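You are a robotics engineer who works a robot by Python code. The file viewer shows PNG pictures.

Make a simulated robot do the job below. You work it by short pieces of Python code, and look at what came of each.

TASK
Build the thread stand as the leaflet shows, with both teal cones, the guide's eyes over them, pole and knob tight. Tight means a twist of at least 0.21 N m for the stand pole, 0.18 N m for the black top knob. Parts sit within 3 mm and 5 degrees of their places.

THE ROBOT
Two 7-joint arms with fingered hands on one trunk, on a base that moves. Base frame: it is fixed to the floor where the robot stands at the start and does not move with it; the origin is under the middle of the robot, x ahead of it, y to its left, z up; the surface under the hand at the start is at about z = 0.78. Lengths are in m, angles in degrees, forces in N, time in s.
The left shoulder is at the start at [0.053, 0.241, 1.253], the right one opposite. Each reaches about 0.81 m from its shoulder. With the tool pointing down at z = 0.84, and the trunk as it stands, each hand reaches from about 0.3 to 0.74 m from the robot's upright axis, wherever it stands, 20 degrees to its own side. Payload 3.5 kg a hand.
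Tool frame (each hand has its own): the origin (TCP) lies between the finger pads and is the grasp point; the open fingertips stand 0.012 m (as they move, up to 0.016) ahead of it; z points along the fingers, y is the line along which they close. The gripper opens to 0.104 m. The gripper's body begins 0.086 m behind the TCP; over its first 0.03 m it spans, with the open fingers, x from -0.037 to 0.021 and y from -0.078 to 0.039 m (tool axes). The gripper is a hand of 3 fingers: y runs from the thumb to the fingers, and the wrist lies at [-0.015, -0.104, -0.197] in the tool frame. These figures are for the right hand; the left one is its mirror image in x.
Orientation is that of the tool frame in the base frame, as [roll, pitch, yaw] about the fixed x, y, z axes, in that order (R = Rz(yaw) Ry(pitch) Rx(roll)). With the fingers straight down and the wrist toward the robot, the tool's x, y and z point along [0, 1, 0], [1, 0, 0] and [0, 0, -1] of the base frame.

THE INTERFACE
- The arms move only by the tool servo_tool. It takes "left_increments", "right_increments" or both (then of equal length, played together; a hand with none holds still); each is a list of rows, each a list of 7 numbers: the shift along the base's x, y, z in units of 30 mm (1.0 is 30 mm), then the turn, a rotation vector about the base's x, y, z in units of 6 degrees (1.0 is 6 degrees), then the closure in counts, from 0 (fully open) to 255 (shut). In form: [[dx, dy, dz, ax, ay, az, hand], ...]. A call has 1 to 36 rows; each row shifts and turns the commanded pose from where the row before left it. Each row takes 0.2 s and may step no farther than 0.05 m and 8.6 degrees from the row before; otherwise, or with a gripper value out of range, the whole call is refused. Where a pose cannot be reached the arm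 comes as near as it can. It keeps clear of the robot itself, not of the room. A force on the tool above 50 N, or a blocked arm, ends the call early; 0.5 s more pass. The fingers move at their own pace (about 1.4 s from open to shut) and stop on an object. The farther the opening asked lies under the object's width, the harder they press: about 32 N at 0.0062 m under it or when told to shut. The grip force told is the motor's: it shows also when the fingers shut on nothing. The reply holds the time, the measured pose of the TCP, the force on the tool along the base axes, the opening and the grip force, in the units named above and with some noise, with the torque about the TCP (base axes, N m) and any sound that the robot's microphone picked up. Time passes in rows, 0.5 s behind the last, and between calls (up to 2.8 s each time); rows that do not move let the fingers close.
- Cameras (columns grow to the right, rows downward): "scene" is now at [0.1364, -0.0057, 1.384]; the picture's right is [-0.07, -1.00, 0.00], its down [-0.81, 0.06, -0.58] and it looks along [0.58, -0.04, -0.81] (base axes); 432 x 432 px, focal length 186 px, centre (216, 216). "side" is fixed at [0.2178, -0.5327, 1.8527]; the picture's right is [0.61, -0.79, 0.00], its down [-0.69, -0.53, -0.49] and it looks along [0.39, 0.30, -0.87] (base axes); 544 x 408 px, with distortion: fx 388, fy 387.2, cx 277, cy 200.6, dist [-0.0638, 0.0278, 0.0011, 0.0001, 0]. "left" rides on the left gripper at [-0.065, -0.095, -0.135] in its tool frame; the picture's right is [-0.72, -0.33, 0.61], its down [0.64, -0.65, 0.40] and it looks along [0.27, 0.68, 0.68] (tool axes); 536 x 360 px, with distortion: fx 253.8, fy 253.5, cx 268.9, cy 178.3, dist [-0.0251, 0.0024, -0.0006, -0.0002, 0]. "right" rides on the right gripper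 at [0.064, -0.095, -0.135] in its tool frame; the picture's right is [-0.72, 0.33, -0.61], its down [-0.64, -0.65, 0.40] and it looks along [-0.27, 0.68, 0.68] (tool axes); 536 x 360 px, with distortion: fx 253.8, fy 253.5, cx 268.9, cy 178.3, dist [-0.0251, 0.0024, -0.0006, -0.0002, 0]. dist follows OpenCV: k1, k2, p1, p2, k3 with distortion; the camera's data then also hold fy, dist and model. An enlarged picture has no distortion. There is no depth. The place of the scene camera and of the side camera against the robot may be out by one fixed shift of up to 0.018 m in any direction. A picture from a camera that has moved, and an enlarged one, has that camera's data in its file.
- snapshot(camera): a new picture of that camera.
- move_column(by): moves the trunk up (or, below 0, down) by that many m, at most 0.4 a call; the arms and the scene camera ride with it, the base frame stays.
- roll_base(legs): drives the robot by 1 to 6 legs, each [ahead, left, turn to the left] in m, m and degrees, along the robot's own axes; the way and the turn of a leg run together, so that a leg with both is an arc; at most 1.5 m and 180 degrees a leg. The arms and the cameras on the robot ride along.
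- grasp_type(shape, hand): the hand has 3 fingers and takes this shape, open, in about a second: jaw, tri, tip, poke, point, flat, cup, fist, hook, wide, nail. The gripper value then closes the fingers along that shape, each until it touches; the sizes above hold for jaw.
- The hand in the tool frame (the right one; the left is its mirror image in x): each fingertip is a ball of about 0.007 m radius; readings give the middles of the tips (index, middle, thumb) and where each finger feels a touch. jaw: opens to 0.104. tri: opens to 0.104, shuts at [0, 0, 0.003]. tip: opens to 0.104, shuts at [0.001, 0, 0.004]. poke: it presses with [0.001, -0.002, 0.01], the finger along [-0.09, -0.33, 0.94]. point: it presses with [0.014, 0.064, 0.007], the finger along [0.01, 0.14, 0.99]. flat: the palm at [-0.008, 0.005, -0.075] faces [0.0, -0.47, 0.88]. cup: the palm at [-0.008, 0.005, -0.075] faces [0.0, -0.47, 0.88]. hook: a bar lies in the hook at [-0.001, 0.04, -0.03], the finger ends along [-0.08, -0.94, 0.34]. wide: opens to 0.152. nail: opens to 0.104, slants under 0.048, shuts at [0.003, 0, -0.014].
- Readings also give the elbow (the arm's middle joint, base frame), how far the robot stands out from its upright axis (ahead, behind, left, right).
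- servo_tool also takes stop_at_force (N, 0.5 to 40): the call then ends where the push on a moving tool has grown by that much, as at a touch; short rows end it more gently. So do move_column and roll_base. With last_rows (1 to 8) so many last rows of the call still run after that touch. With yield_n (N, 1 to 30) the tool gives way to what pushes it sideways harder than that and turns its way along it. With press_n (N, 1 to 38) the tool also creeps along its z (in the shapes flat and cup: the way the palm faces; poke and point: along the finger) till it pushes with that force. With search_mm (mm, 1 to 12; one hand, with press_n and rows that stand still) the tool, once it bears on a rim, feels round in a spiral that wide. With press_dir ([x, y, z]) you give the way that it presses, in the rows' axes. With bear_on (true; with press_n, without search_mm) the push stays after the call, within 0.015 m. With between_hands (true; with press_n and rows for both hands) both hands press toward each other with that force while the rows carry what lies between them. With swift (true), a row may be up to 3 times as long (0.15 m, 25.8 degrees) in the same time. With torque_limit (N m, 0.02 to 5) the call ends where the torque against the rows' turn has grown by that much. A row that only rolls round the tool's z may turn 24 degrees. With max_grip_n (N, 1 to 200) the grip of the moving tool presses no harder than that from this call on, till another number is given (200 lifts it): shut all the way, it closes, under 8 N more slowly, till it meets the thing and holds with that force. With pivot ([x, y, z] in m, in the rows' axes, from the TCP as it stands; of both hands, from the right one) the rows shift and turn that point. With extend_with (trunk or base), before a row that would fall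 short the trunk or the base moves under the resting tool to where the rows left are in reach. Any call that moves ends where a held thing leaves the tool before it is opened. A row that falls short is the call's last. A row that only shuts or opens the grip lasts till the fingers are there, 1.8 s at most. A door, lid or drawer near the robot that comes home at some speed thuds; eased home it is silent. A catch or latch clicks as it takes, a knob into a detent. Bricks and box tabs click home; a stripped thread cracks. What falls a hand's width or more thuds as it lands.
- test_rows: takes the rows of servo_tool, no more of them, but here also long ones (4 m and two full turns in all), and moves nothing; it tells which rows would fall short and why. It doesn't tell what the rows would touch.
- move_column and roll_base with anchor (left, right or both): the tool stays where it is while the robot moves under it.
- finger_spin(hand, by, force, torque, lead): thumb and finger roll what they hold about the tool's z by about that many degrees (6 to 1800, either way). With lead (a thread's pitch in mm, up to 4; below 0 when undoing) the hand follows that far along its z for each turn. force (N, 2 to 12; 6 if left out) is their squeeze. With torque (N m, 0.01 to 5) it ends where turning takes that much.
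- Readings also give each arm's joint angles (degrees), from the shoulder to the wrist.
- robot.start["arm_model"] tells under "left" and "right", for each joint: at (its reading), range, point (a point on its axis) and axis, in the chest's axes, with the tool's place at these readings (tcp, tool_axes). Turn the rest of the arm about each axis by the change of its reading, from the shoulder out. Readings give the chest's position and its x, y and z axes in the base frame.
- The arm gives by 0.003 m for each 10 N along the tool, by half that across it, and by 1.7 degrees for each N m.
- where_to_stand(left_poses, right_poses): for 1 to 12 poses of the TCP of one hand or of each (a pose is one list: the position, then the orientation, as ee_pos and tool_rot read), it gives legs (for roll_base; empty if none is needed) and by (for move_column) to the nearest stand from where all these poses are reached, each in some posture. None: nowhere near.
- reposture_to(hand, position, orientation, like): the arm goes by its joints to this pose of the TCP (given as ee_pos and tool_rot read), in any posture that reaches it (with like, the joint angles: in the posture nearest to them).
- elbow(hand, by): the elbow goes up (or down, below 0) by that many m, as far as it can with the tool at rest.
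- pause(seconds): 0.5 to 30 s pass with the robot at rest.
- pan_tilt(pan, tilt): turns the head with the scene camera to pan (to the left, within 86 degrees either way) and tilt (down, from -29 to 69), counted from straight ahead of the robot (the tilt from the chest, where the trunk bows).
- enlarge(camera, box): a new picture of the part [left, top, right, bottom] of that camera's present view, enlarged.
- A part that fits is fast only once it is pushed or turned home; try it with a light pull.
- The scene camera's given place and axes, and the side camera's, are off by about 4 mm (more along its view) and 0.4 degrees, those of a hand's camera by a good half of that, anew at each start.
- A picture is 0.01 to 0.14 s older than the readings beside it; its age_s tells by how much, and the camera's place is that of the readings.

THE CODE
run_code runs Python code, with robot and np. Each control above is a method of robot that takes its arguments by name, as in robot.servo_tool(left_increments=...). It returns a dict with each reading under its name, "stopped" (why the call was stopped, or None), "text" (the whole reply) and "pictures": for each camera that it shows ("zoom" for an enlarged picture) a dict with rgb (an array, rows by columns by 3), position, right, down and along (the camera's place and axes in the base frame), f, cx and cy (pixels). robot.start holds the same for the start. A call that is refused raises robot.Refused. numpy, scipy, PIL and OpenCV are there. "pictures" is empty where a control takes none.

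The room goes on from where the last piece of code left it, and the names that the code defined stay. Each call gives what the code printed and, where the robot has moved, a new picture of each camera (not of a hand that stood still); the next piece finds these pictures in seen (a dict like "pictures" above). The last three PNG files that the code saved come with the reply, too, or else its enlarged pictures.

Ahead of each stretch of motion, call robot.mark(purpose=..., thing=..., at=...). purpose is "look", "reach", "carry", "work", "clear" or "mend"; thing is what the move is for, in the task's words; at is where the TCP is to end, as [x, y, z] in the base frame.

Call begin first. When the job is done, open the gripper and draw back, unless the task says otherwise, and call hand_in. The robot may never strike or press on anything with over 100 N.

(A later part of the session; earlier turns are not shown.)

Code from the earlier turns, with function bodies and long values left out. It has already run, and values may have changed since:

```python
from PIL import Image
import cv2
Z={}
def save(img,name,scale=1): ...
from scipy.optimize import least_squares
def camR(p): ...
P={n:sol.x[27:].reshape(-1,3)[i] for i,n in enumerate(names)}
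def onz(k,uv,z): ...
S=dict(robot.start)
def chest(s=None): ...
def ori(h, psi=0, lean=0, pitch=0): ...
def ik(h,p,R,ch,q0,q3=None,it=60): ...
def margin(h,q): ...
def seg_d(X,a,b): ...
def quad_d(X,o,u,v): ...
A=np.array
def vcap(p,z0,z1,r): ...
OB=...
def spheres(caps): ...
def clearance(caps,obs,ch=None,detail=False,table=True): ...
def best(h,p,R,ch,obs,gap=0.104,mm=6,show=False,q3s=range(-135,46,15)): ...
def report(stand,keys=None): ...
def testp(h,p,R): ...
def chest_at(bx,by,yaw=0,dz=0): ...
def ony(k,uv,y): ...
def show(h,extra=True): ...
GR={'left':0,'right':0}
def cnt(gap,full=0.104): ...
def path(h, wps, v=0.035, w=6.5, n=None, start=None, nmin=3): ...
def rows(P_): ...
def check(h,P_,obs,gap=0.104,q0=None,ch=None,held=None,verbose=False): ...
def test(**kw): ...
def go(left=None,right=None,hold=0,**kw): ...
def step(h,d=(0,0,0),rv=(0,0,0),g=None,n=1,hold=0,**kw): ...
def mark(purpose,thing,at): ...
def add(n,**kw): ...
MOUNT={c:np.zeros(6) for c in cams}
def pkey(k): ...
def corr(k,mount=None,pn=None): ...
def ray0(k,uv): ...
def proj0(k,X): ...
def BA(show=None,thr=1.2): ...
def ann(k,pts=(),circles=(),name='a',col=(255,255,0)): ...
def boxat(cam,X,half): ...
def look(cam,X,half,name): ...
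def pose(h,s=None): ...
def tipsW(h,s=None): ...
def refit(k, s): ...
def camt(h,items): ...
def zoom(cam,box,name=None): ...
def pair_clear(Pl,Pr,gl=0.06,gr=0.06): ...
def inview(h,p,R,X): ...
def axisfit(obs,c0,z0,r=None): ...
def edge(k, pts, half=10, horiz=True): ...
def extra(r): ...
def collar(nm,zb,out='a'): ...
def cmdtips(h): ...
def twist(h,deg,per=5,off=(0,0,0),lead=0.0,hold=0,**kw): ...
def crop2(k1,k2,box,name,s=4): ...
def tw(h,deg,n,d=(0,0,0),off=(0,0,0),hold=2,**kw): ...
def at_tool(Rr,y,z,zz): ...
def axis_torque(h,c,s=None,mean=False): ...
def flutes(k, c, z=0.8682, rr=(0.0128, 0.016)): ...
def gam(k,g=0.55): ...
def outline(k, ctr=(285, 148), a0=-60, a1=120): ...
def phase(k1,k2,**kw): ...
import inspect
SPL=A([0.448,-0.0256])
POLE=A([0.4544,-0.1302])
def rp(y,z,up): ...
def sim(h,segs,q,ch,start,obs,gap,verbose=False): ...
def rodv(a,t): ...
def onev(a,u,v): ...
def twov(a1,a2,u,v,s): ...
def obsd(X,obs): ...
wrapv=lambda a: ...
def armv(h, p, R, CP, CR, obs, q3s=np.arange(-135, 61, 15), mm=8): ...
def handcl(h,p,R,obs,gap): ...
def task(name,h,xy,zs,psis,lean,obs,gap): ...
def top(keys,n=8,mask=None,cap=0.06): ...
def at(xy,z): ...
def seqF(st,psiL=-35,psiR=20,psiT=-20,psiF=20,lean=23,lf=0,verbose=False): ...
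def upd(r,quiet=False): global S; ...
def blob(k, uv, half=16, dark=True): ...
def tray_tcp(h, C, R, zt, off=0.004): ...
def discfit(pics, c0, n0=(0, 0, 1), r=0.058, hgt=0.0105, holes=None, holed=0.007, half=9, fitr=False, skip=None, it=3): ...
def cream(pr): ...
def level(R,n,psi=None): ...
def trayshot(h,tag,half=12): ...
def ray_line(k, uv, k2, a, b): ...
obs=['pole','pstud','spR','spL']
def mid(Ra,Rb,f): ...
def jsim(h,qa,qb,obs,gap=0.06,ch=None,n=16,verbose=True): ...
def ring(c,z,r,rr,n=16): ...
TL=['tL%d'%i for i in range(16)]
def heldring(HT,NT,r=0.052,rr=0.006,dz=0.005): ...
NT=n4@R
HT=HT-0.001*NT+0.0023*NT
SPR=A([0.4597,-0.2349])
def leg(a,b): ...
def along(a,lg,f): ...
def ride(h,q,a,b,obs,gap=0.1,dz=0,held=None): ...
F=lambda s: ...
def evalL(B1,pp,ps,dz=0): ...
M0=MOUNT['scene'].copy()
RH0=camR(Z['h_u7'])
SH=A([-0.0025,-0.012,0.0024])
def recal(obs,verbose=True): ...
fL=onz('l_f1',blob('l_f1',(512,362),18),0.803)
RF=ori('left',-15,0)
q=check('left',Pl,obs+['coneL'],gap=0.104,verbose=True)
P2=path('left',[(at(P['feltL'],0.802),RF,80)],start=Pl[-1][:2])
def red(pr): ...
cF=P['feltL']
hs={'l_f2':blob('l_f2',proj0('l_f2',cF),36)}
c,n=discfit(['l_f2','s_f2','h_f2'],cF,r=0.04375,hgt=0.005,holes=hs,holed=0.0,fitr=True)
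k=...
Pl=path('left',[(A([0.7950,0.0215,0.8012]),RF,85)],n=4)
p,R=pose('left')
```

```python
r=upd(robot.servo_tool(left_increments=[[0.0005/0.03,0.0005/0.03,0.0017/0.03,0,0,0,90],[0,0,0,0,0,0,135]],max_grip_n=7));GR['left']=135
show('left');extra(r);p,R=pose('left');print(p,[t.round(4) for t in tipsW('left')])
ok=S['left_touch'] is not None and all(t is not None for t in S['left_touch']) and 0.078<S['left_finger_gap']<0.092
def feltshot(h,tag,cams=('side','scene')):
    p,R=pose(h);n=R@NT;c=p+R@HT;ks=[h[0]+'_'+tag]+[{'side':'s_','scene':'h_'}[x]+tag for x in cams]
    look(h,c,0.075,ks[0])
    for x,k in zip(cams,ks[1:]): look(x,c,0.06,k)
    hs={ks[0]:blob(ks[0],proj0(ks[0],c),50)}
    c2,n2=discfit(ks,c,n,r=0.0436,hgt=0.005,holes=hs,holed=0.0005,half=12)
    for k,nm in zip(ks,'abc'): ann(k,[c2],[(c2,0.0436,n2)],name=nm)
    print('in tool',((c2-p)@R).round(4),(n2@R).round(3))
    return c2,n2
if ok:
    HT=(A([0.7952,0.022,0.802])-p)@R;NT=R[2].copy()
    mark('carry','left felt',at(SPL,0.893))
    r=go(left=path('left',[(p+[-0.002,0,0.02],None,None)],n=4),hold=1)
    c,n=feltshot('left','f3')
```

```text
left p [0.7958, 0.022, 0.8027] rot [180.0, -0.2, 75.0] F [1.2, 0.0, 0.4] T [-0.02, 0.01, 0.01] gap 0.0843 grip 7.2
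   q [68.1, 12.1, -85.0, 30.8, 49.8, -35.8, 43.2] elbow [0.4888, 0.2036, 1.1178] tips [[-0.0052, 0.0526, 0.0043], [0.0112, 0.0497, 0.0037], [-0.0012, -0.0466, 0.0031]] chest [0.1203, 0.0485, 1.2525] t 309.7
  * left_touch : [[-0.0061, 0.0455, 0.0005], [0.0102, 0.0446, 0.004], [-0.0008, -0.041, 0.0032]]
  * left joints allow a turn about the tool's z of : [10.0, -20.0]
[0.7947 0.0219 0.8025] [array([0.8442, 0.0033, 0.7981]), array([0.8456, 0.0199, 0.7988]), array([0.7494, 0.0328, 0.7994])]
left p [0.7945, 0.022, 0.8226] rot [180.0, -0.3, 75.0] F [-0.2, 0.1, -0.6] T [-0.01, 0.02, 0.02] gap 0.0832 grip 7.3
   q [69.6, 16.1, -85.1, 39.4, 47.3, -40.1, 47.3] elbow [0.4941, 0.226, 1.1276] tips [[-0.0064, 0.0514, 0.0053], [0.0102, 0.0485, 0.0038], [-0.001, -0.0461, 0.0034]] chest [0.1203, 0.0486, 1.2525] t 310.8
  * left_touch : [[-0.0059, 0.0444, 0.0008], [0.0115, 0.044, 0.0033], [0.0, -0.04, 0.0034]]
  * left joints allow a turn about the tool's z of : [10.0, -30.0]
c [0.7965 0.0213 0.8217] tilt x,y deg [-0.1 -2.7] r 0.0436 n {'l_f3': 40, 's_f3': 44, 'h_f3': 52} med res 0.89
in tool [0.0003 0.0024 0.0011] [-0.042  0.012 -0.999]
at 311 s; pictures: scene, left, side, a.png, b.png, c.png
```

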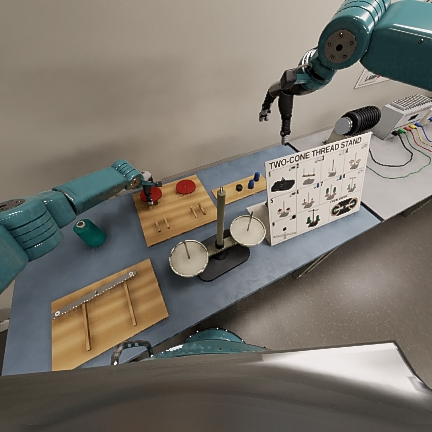

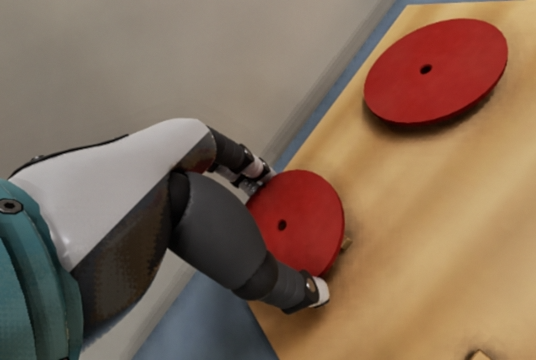

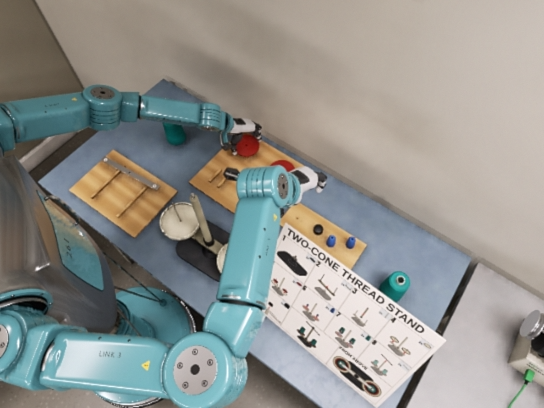

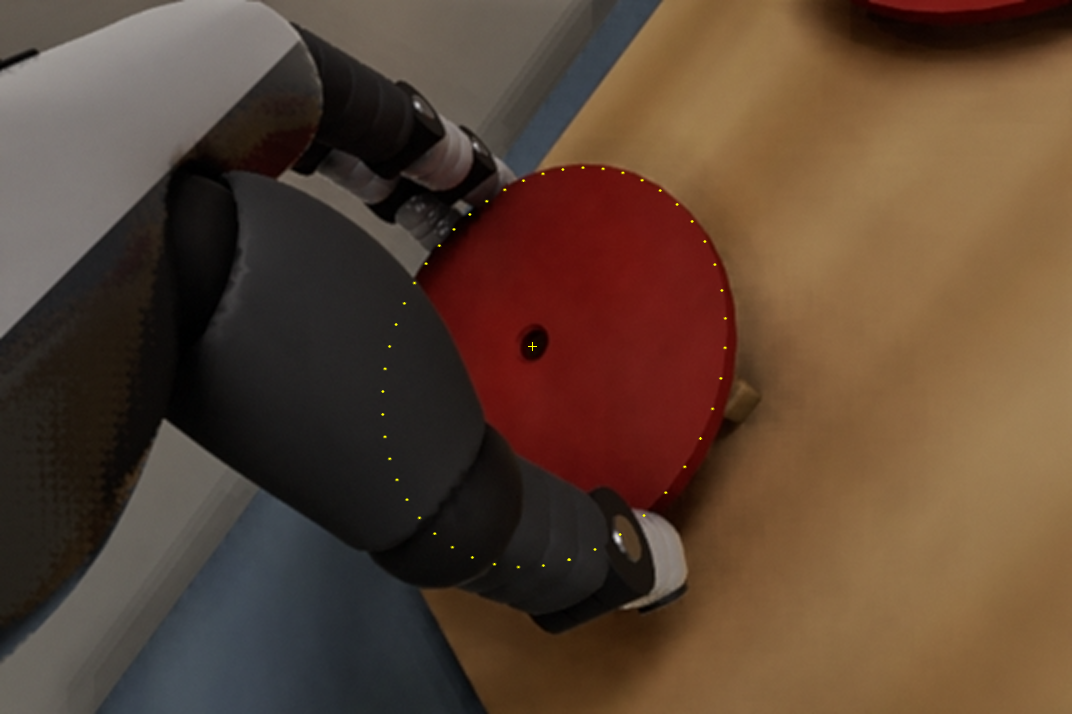

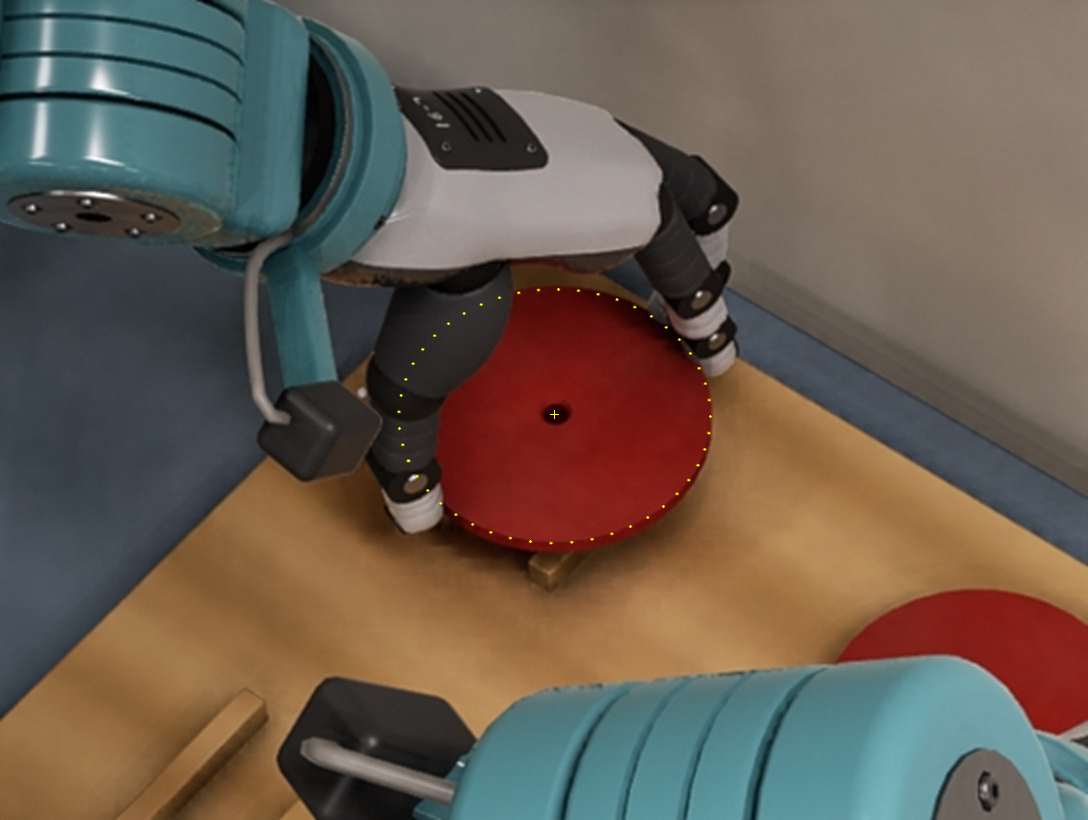

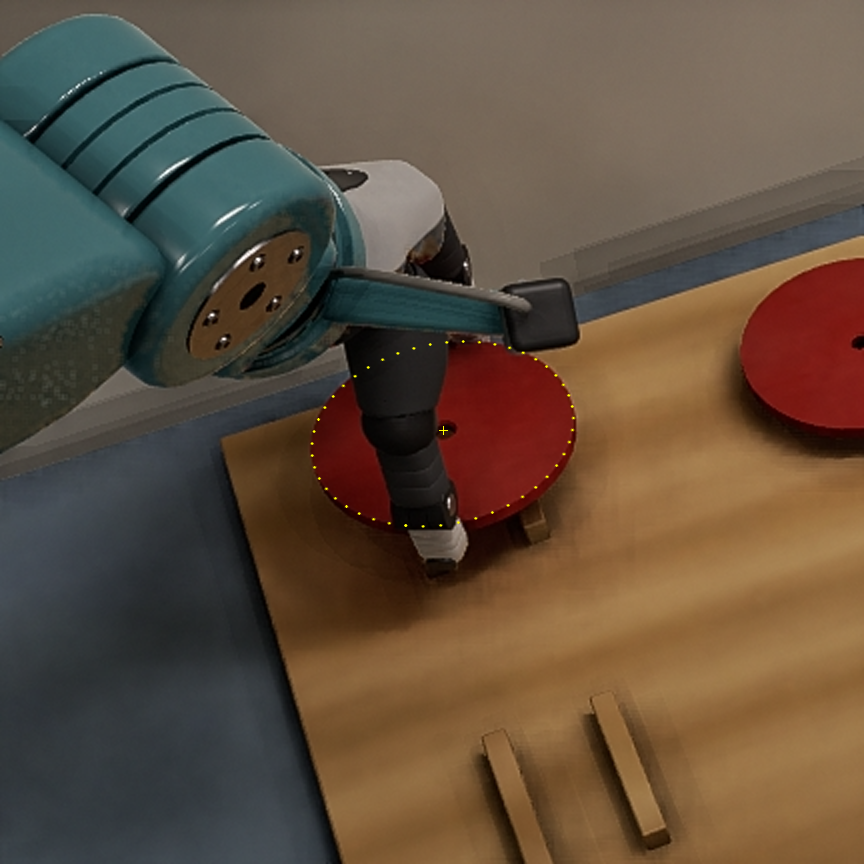

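```python
p,R=pose('left');HT=A([0.0003,0.0026,0.0008]);NT=A([-0.02,0.005,-1.]);NT/=np.linalg.norm(NT)
R3=ori('left',-30,0);tgt=at(SPL,0.981)-R3@HT
Pl=path('left',[(p+[-0.02,0,0.04],None,None),(A([0.66,0.005,0.95]),ori('left',-20,0),None),(A([0.54,-0.012,0.992]),ori('left',-27,0),None),(A([0.48,-0.021,0.992]),R3,None),(tgt,R3,None)],v=0.032)
q=check('left',Pl,obs+TL,gap=0.085,held=heldring(HT,NT,0.04,0.004,-0.0025),verbose=True);test(left=Pl)
P2=path('left',[(tgt-[0,0,0.088],R3,None)],start=Pl[-1][:2]);check('left',P2,['pole','pstud']+TL,gap=0.104,q0=q);
```

```text
0 [0.79  0.022 0.832] True (0.023, 'wall', 'mid1') [ 70.  18. -85.  45.  46. -43.  50.] [0.498 0.238 1.128]
1 [0.779 0.022 0.855] True (0.034, 'wall', 'mid1') [ 72.  23. -86.  55.  44. -48.  55.] [0.504 0.261 1.137]
2 [0.761 0.021 0.879] True (0.052, 'wall', 'mid1') [ 73.  28. -86.  67.  42. -53.  59.] [0.507 0.283 1.147]
3 [0.738 0.018 0.9  ] True (0.075, 'wall', 'mid1') [ 74.  31. -86.  77.  41. -58.  62.] [0.508 0.301 1.156]
4 [0.711 0.014 0.92 ] True (0.102, 'wall', 'mid1') [ 75.  34. -85.  86.  41. -63.  65.] [0.509 0.314 1.162]
5 [0.684 0.009 0.937] True (0.117, 'pole', 'cam') [ 76.  35. -85.  94.  40. -68.  68.] [0.509 0.323 1.168]
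6 [0.656 0.004 0.952] True (0.098, 'pole', 'cam') [ 77.  37. -85. 101.  40. -72.  71.] [0.509 0.328 1.172]
7 [0.627 0.    0.966] True (0.083, 'pole', 'cam') [ 78.  37. -85. 108.  40. -76.  73.] [0.509 0.332 1.176]
8 [ 0.598 -0.004  0.979] True (0.076, 'pole', 'cam') [ 79.  37. -85. 114.  40. -80.  75.] [0.51  0.332 1.18 ]
9 [ 0.567 -0.008  0.989] True (0.074, 'spL', 'th2') [ 79.  37. -85. 120.  40. -84.  78.] [0.511 0.328 1.181]
10 [ 0.536 -0.013  0.992] True (0.049, 'spL', 'th2') [ 79.  35. -85. 125.  40. -88.  81.] [0.512 0.321 1.179]
11 [ 0.504 -0.018  0.992] True (0.024, 'spL', 'held') [ 78.  33. -86. 129.  39. -91.  84.] [0.513 0.31  1.174]
12 [ 0.473 -0.022  0.991] True (0.02, 'spL', 'held') [ 78.  30. -87. 133.  37. -96.  88.] [0.513 0.294 1.168]
13 [ 0.452 -0.024  0.985] True (0.03, 'spL', 'held') [ 76.  28. -89. 135.  35. -99.  91.] [0.511 0.282 1.16 ]
14 [ 0.446 -0.025  0.982] True (0.035, 'spL', 'held') [  76.   27.  -89.  135.   35. -100.   92.] [0.511 0.277 1.157]
rows 15 min clearance ((0.02, 'spL', 'held'), 12, True) ik fails [] end q [  76.   27.  -89.  135.   35. -100.   92.] elbow [0.511 0.277 1.157]
every row is in reach
rows 5 min clearance ((0.012, 'tL15', 'mid2'), 4, True) ik fails [] end q [ 68.  27. -99. 127.  20. -90.  93.] elbow [0.493 0.287 1.116]
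at 311 s; pictures: scene, side
```

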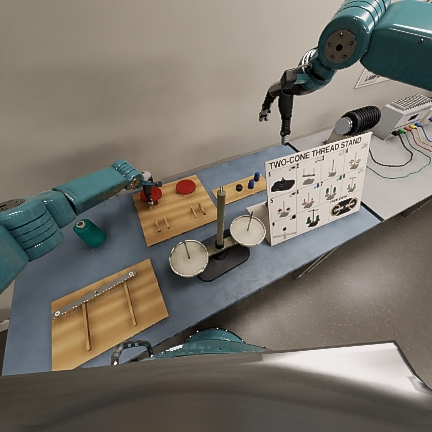

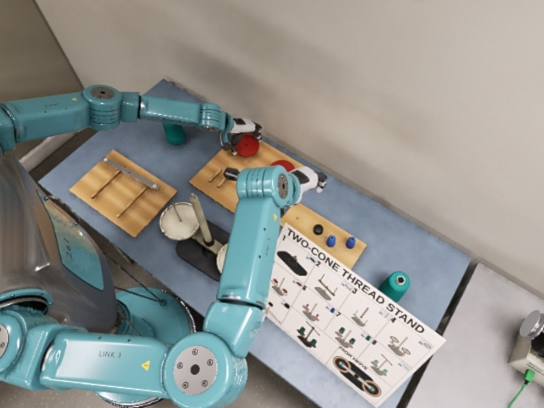

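```python
look('side',at(SPL,0.92),0.06,'s_g');look('scene',at(SPL,0.92),0.06,'h_g')
ann('s_g',[at(SPL,0.966),at(SPL,0.862)],name='d');ann('h_g',[at(SPL,0.966),at(SPL,0.862)],name='e')
mark('carry','left felt',tgt-[0,0,0.088])
r=go(left=Pl)
c,n=feltshot('left','f4')
im=[cv2.resize(np.array(Image.open(x+'.png')),None,fx=0.75,fy=0.75) for x in 'de'];h_=min(i.shape[0] for i in im)
save(np.hstack([i[:h_] for i in im]),'b')
```

```text
left p [0.446, -0.0239, 0.981] rot [-179.7, 0.4, 59.8] F [-0.4, -0.3, -0.7] T [0.03, 0.04, 0.02] gap 0.0808 grip 7.1
   q [77.8, 27.2, -90.9, 135.4, 35.7, -98.2, 93.6] elbow [0.5166, 0.2828, 1.1685] tips [[-0.0067, 0.052, 0.0048], [0.011, 0.0498, 0.0046], [-0.0001, -0.0447, 0.0022]] chest [0.1216, 0.049, 1.2519] t 314.3
  * left_touch : [[-0.0062, 0.046, -0.0005], [0.0108, 0.0453, 0.0039], [-0.0001, -0.0397, 0.0025]]
  * left joints allow a turn about the tool's z of : [260.0, -70.0]
c [ 0.4493 -0.0249  0.9818] tilt x,y deg [ 1.5 -0.9] r 0.0436 n {'l_f4': 37, 's_f4': 46, 'h_f4': 30} med res 0.62
in tool [ 0.0001  0.0033 -0.0001] [-0.008  0.026 -1.   ]
at 314 s; pictures: scene, left, side, a.png, c.png, b.png
```

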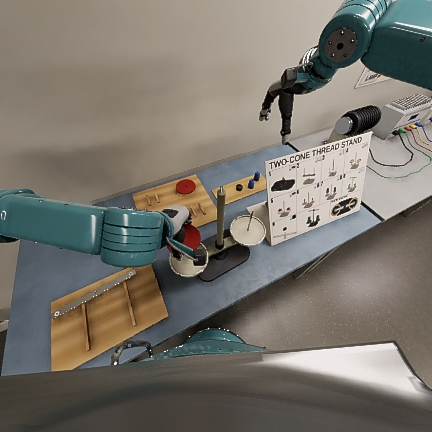

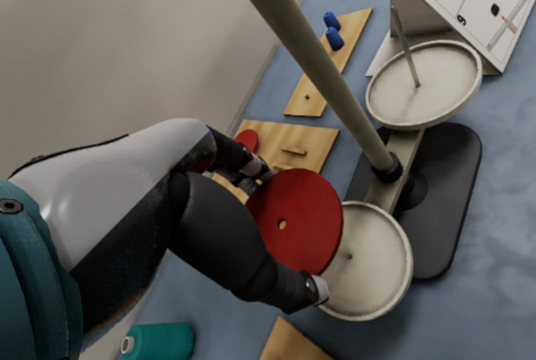

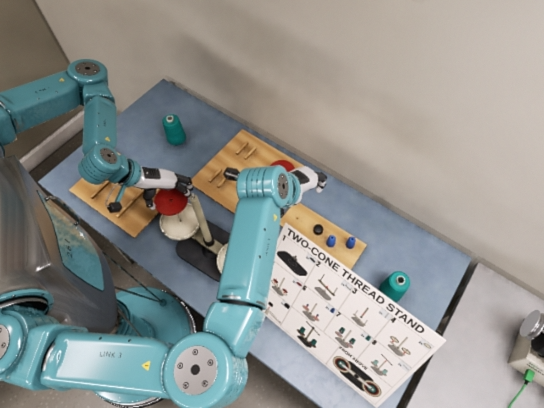

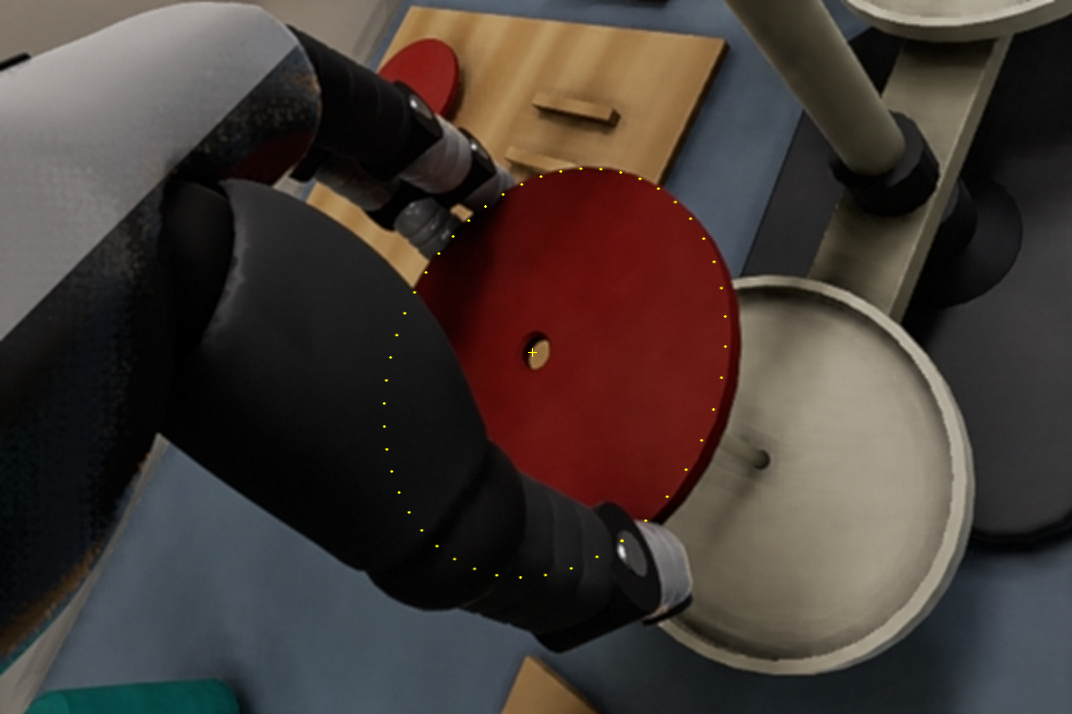

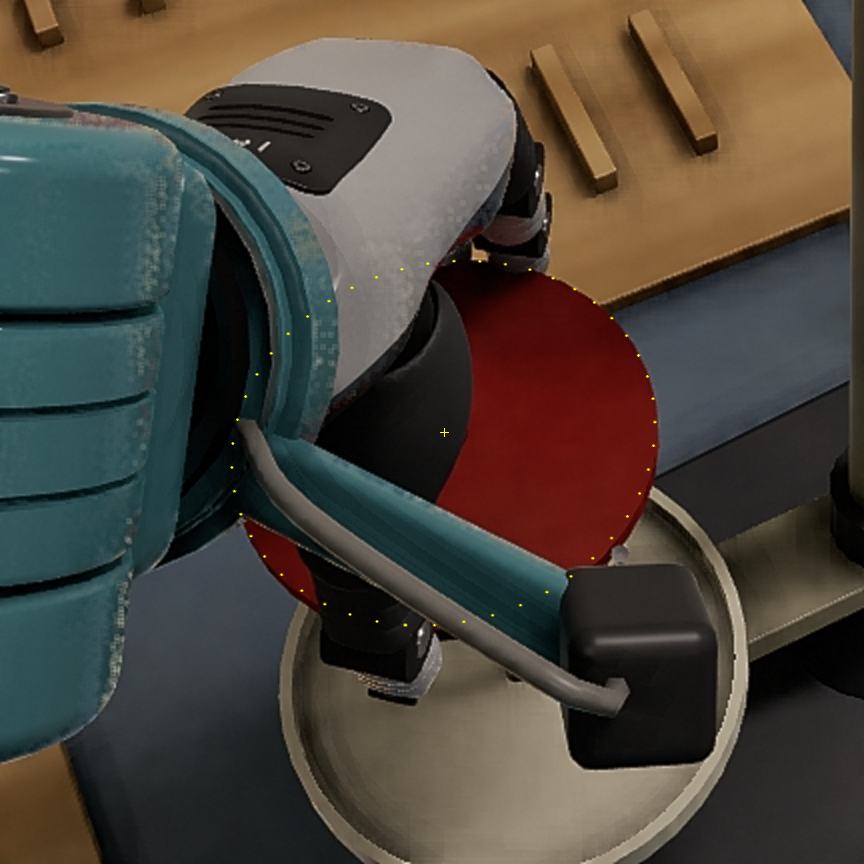

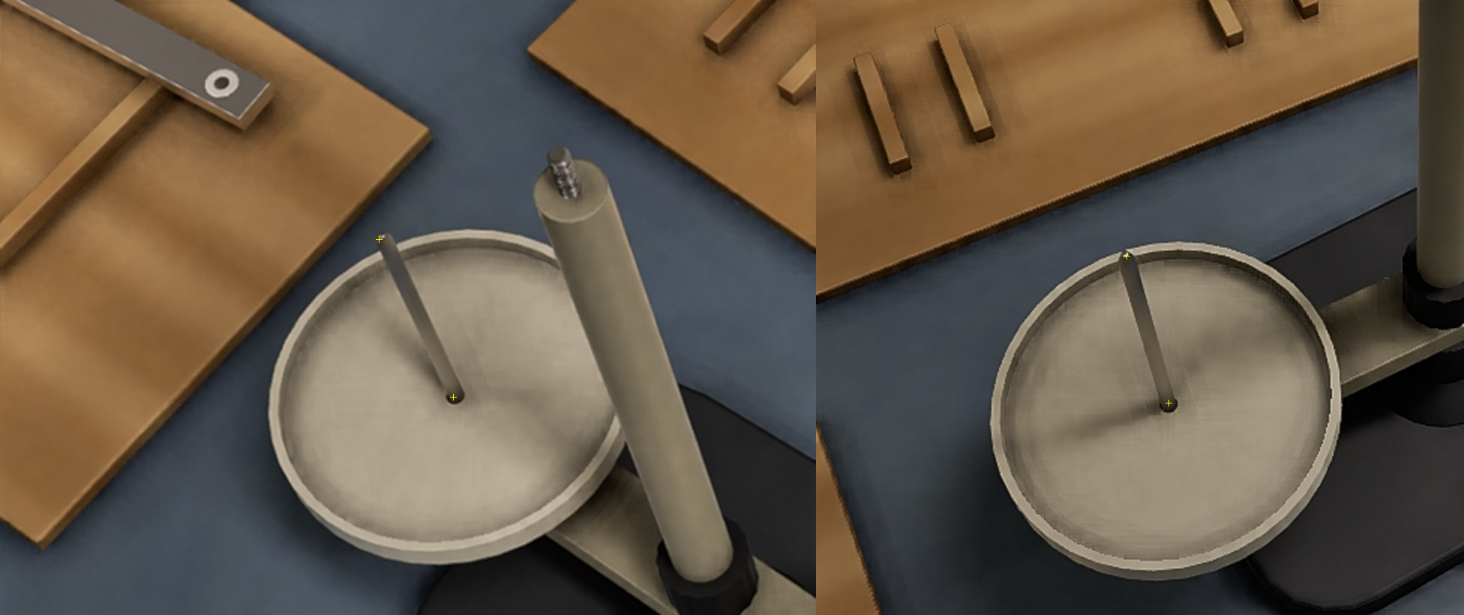

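```python
SPL=A([0.4488,-0.0257]);OB['spL']=vcap(SPL,0.84,0.964,0.003)
g=GR['left'];dz=[0.004,0.004,0.003,0.003,0.004]+[0.005]*13+[0.003,0.002];print(sum(dz))
rw=[[0,(-0.0004/0.03 if i==0 else 0),-d/0.03,0,0,0,g] for i,d in enumerate(dz)]
r=upd(robot.servo_tool(left_increments=rw,stop_at_force=2.5));show('left');extra(r)
p,R=pose('left');look('left',p+[0,0,0.03],0.09,'l_f5');save(Z['l_f5'],'a',2);look('side',p+[0,0,0.03],0.08,'s_f5');save(Z['s_f5'],'b',2)
```

```text
0.088
left p [0.4466, -0.0239, 0.8944] rot [179.7, 0.3, 59.8] F [-0.5, 1.6, -1.0] T [0.04, 0.02, 0.0] gap 0.0836 grip 6.9
   q [68.9, 27.0, -100.8, 127.4, 20.2, -89.7, 94.8] elbow [0.4975, 0.2849, 1.1213] tips [[-0.0067, 0.052, 0.0048], [0.011, 0.0498, 0.0046], [-0.0004, -0.0465, 0.0034]] chest [0.1205, 0.0497, 1.2518] t 318.6
  * left_touch : [[-0.0056, 0.0455, 0.0007], [0.0111, 0.045, 0.0049], [0.0, -0.0398, 0.0028]]
  * left joints allow a turn about the tool's z of : [70.0, -80.0]
at 319 s; pictures: scene, left, side, a.png, b.png
```

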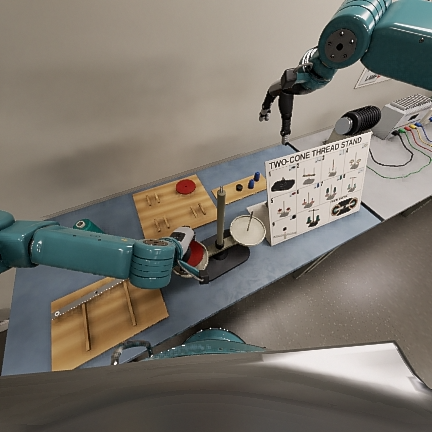

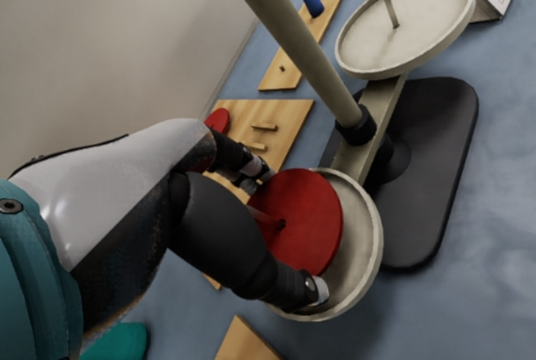

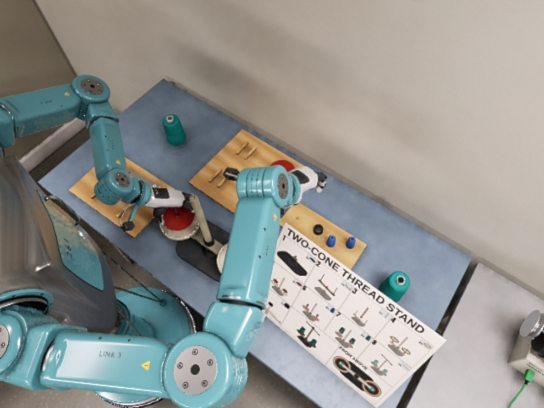

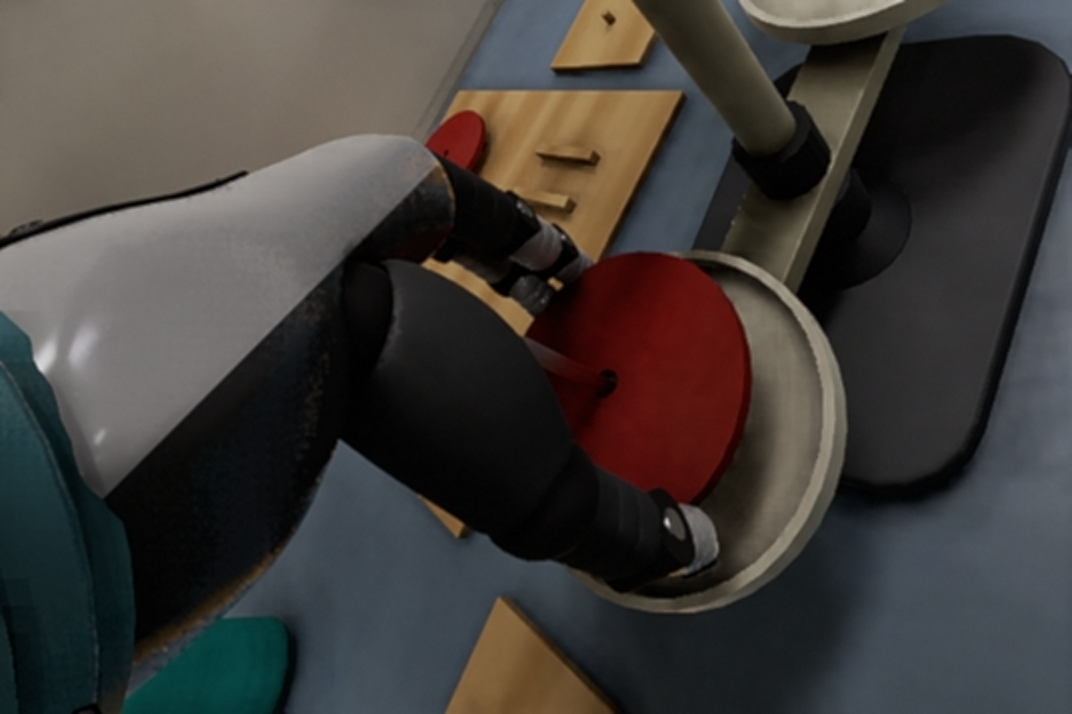

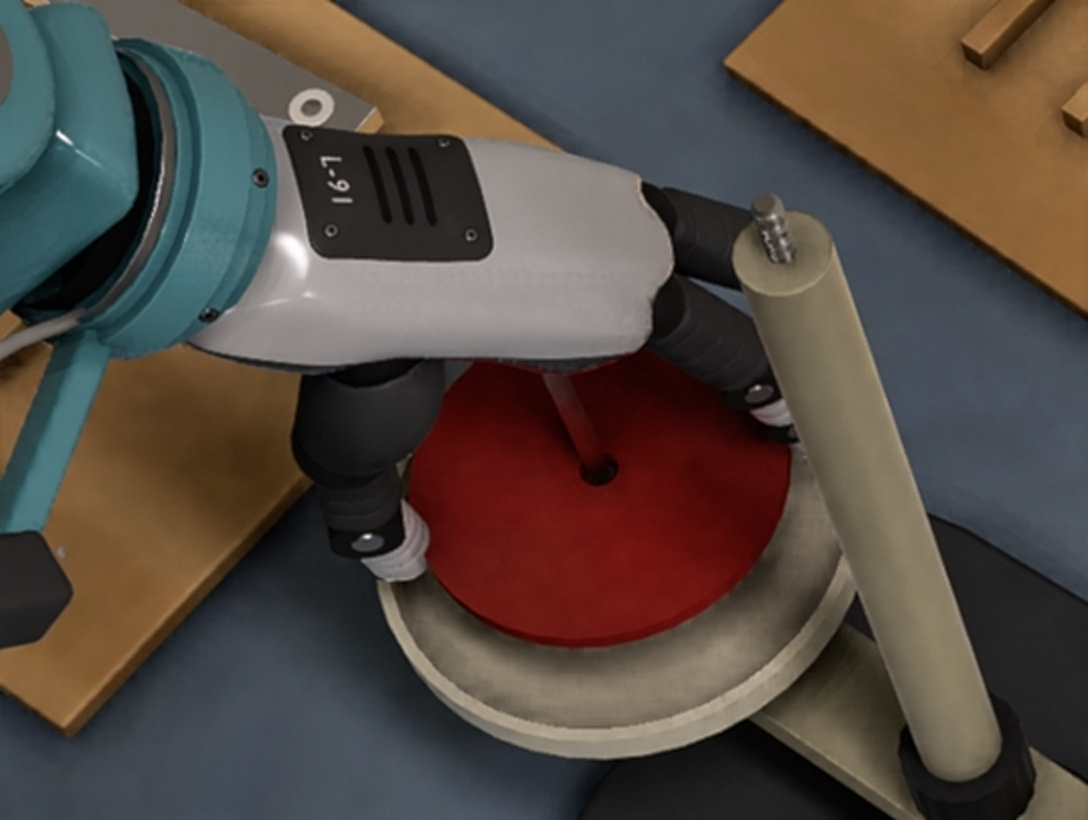

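```python
mark('clear','left felt',pose('left')[0])
r=step('left',g=85,n=1)
FEAT=red
cF=at(SPL,0.867);look('left',cF,0.075,'l_f6');look('side',cF,0.06,'s_f6');look('scene',cF,0.06,'h_f6')
c,n=discfit(['l_f6','s_f6','h_f6'],cF,r=0.0436,hgt=0.005,half=12)
ann('s_f6',[c],[(c,0.0436,n)],name='a')
CL=P['coneL'];look('side',CL-[0,0,0.05],0.075,'s_c');look('left',CL-[0,0,0.05],0.09,'l_c')
ann('s_c',[CL],[(CL,0.0535/2,[0,0,1]),(at(CL,0.781),0.0655/2,[0,0,1])],name='b');ann('l_c',[CL],[(CL,0.0535/2,[0,0,1]),(at(CL,0.781),0.0655/2,[0,0,1])],name='c')
```

```text
left p [0.4466, -0.0238, 0.8943] rot [179.7, 0.3, 59.8] F [-0.3, -0.2, 0.7] T [0.01, 0.03, -0.02] gap 0.1032 grip 0.0
   q [68.9, 27.0, -100.8, 127.4, 20.2, -89.7, 94.8] elbow [0.4975, 0.2849, 1.1213] tips [[-0.006, 0.0525, 0.0049], [0.0106, 0.0564, 0.0041], [-0.0002, -0.058, 0.0012]] chest [0.1205, 0.0497, 1.2518] t 320.2
  * left_mean force : [0.01, -0.13, 0.07]
  * right_mean force : [-0.13, -0.01, -0.02]
  * left joints allow a turn about the tool's z of : [70.0, -80.0]
c [ 0.4491 -0.0245  0.8652] tilt x,y deg [1.7 0.7] r 0.0436 n {'l_f6': 45, 's_f6': 60, 'h_f6': 33} med res 1.24
at 320 s; pictures: scene, left, side, a.png, b.png, c.png
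```

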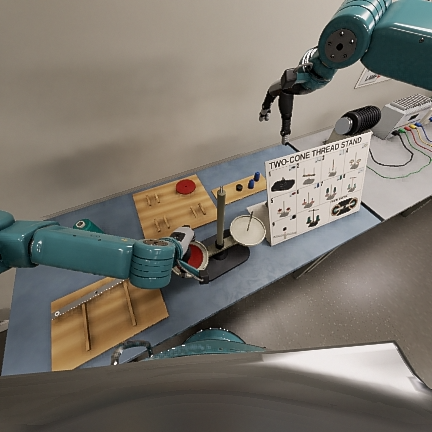

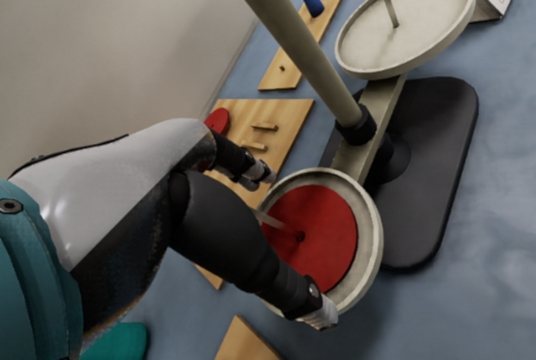

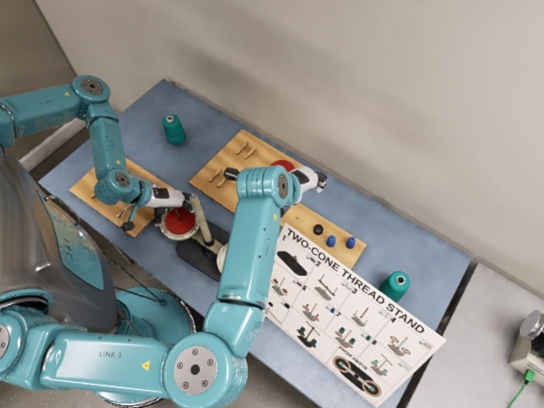

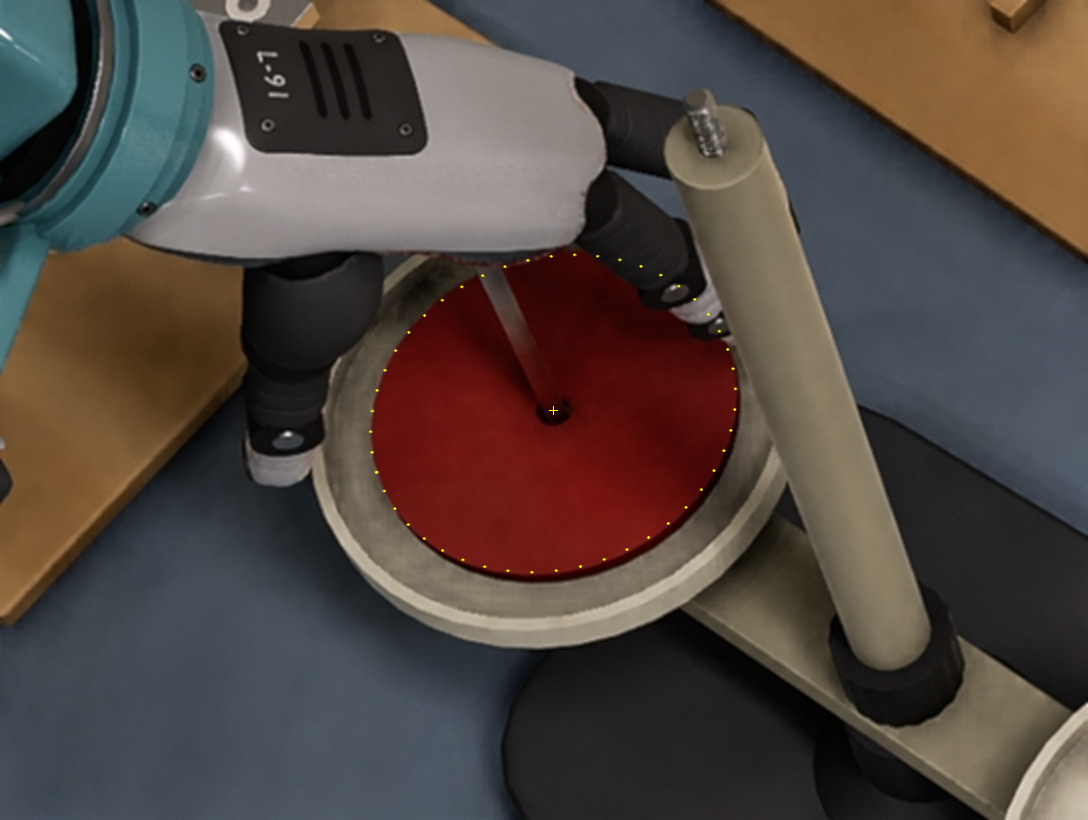

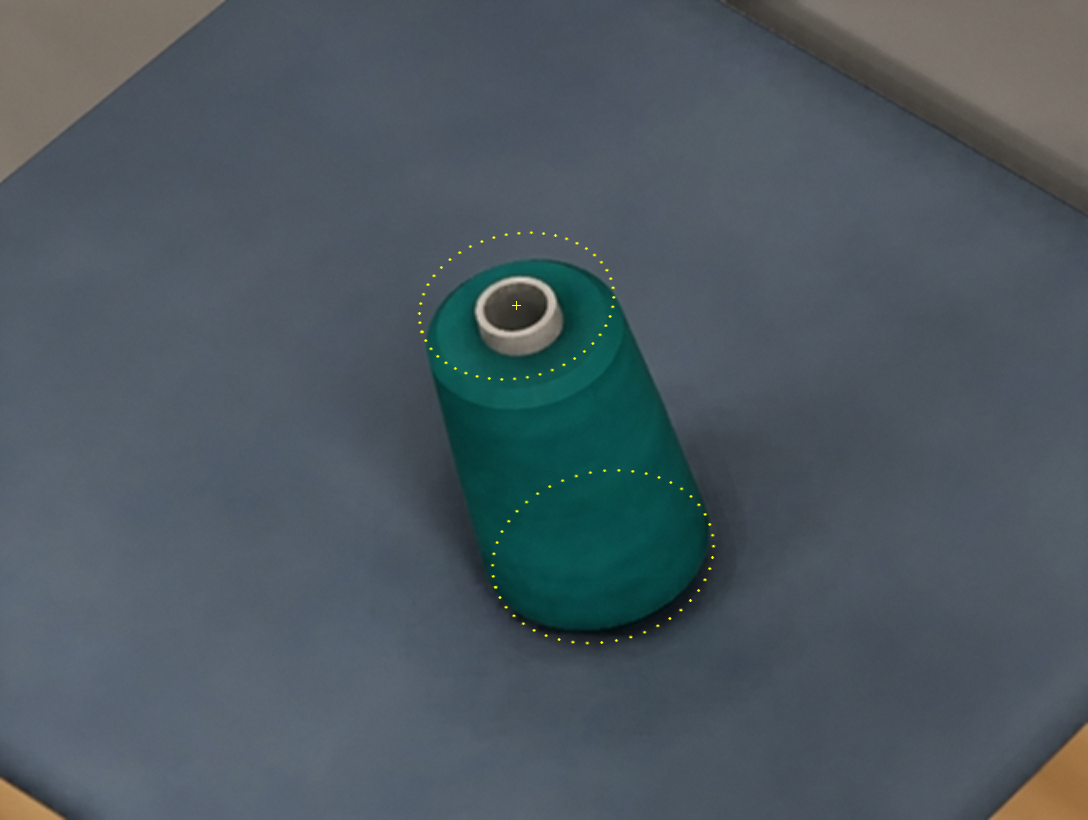

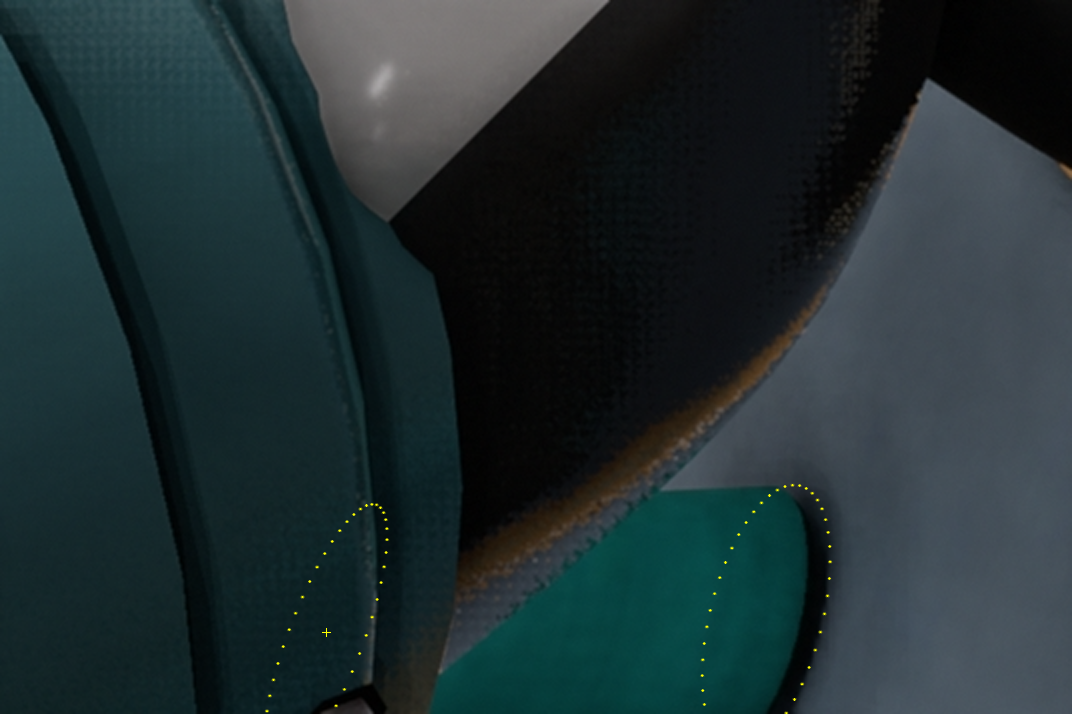

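```python
p,R=pose('left');ex=R[:,0]
RC=ori('left',-30,0);tc=at(CL,0.858)-0.0025*RC[:,0]-0.002*RC[:,1]
Pl=path('left',[(p+0.012*ex+[0,0,0.018],None,85),(p+0.06*ex+[0,0,0.04],None,85),(A([0.60,0.15,0.94]),RC,90),(tc+[-0.012,-0.016,0.058],RC,100),(tc+[0,0,0.02],RC,110),(tc,RC,115)],v=0.032)
OB['coneL']=vcap(CL,0.81,0.864,0.029)
q=check('left',Pl,obs+TL+['coneL'],gap=0.095,verbose=True);test(left=Pl)
```

```text
0 [ 0.447 -0.02   0.903] True (0.003, 'spL', 'backI') [  70.   28. -100.  129.   21.  -90.   94.] [0.498 0.291 1.126]
1 [ 0.455 -0.006  0.919] True (0.019, 'spL', 'backI') [ 72.  32. -99. 132.  24. -90.  93.] [0.501 0.308 1.138]
2 [0.47  0.02  0.932] True (0.045, 'spL', 'backI') [ 74.  38. -98. 136.  26. -87.  91.] [0.501 0.341 1.153]
3 [0.487 0.043 0.935] True (0.063, 'tL1', 'idx2') [ 75.  45. -98. 137.  27. -83.  88.] [0.494 0.373 1.165]
4 [0.508 0.065 0.937] True (0.08, 'tL4', 'th2') [ 76.  51. -98. 136.  28. -77.  84.] [0.485 0.401 1.177]
5 [0.531 0.086 0.938] True (0.1, 'tL3', 'th2') [ 78.  56. -97. 135.  30. -72.  80.] [0.474 0.426 1.188]
6 [0.554 0.107 0.939] True (0.122, 'tL3', 'th2') [ 79.  61. -97. 132.  33. -66.  75.] [0.463 0.446 1.198]
7 [0.578 0.128 0.94 ] True (0.135, 'coneL', 'mid2') [ 80.  65. -97. 129.  36. -60.  70.] [0.452 0.462 1.206]
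8 [0.6  0.15 0.94] True (0.11, 'coneL', 'mid2') [ 81.  68. -98. 125.  39. -55.  64.] [0.442 0.474 1.212]
9 [0.622 0.174 0.938] True (0.085, 'coneL', 'mid2') [ 82.  71. -98. 121.  43. -50.  58.] [0.432 0.485 1.217]
10 [0.644 0.199 0.933] True (0.061, 'coneL', 'mid2') [ 82.  73. -99. 115.  48. -45.  51.] [0.425 0.492 1.22 ]
11 [0.664 0.222 0.925] True (0.043, 'coneL', 'mid2') [  82.   74. -100.  110.   52.  -40.   44.] [0.421 0.495 1.22 ]
12 [0.678 0.239 0.914] True (0.032, 'coneL', 'mid2') [  82.   74. -101.  105.   55.  -36.   39.] [0.421 0.495 1.219]
13 [0.688 0.253 0.886] True (0.019, 'coneL', 'mid2') [  79.   72. -102.   99.   56.  -31.   37.] [0.425 0.49  1.211]
14 [0.689 0.253 0.865] True (0.016, 'coneL', 'th2') [  77.   70. -103.   96.   53.  -28.   40.] [0.43  0.485 1.203]
15 [0.689 0.253 0.858] True (0.014, 'coneL', 'th2') [  76.   70. -103.   96.   52.  -27.   40.] [0.431 0.483 1.2  ]
rows 16 min clearance ((0.003, 'spL', 'backI'), 0, True) ik fails [] end q [  76.   70. -103.   96.   52.  -27.   40.] elbow [0.431 0.483 1.2  ]
every row is in reach
at 320 s; pictures: scene, side
```

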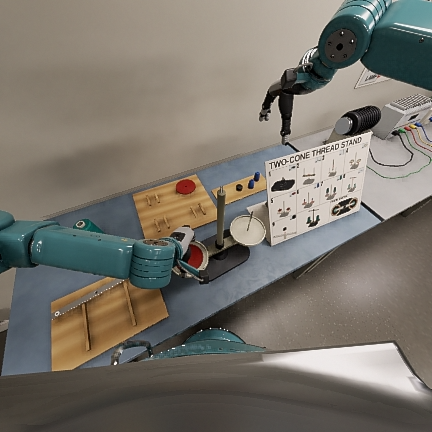

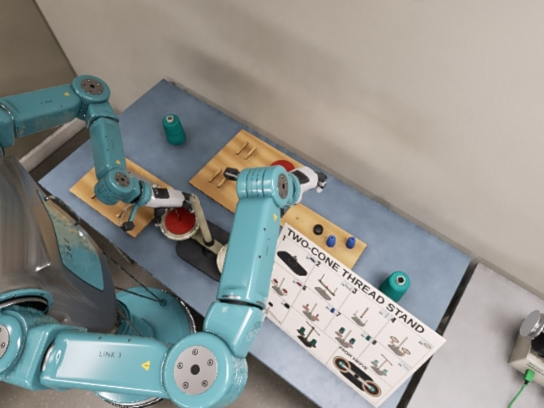

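```python
mark('reach','left teal cone',tc)
r=go(left=Pl)
p,R=pose('left');print(((at(CL,p[2])-p)@R).round(4))
circ=[(at(CL,0.879),0.0535/2,[0,0,1]),(at(CL,0.787),0.0655/2,[0,0,1]),(CL,0.0115,[0,0,1])]
look('left',CL-[0,0,0.045],0.085,'l_c2');ann('l_c2',[CL],circ,name='a');look('scene',CL-[0,0,0.03],0.08,'h_c2');ann('h_c2',[CL],circ,name='b');look('side',CL-[0,0,0.03],0.08,'s_c2');ann('s_c2',[CL],circ,name='c')
```

```text
left p [0.6904, 0.2524, 0.8601] rot [-179.8, -0.2, 60.1] F [0.1, -0.1, 0.4] T [0.0, -0.03, -0.01] gap 0.0871 grip 0.1
   q [75.2, 69.4, -102.2, 95.1, 52.4, -27.5, 40.1] elbow [0.4339, 0.4813, 1.2022] tips [[-0.0068, 0.049, 0.0058], [0.0119, 0.0488, 0.0037], [-0.0007, -0.0497, 0.0032]] chest [0.1212, 0.05, 1.2557] t 323.9
  * left joints allow a turn about the tool's z of : [0.0, -170.0]
[ 0.0019 -0.0002  0.    ]
at 324 s; pictures: scene, left, side, a.png, b.png, c.png
```

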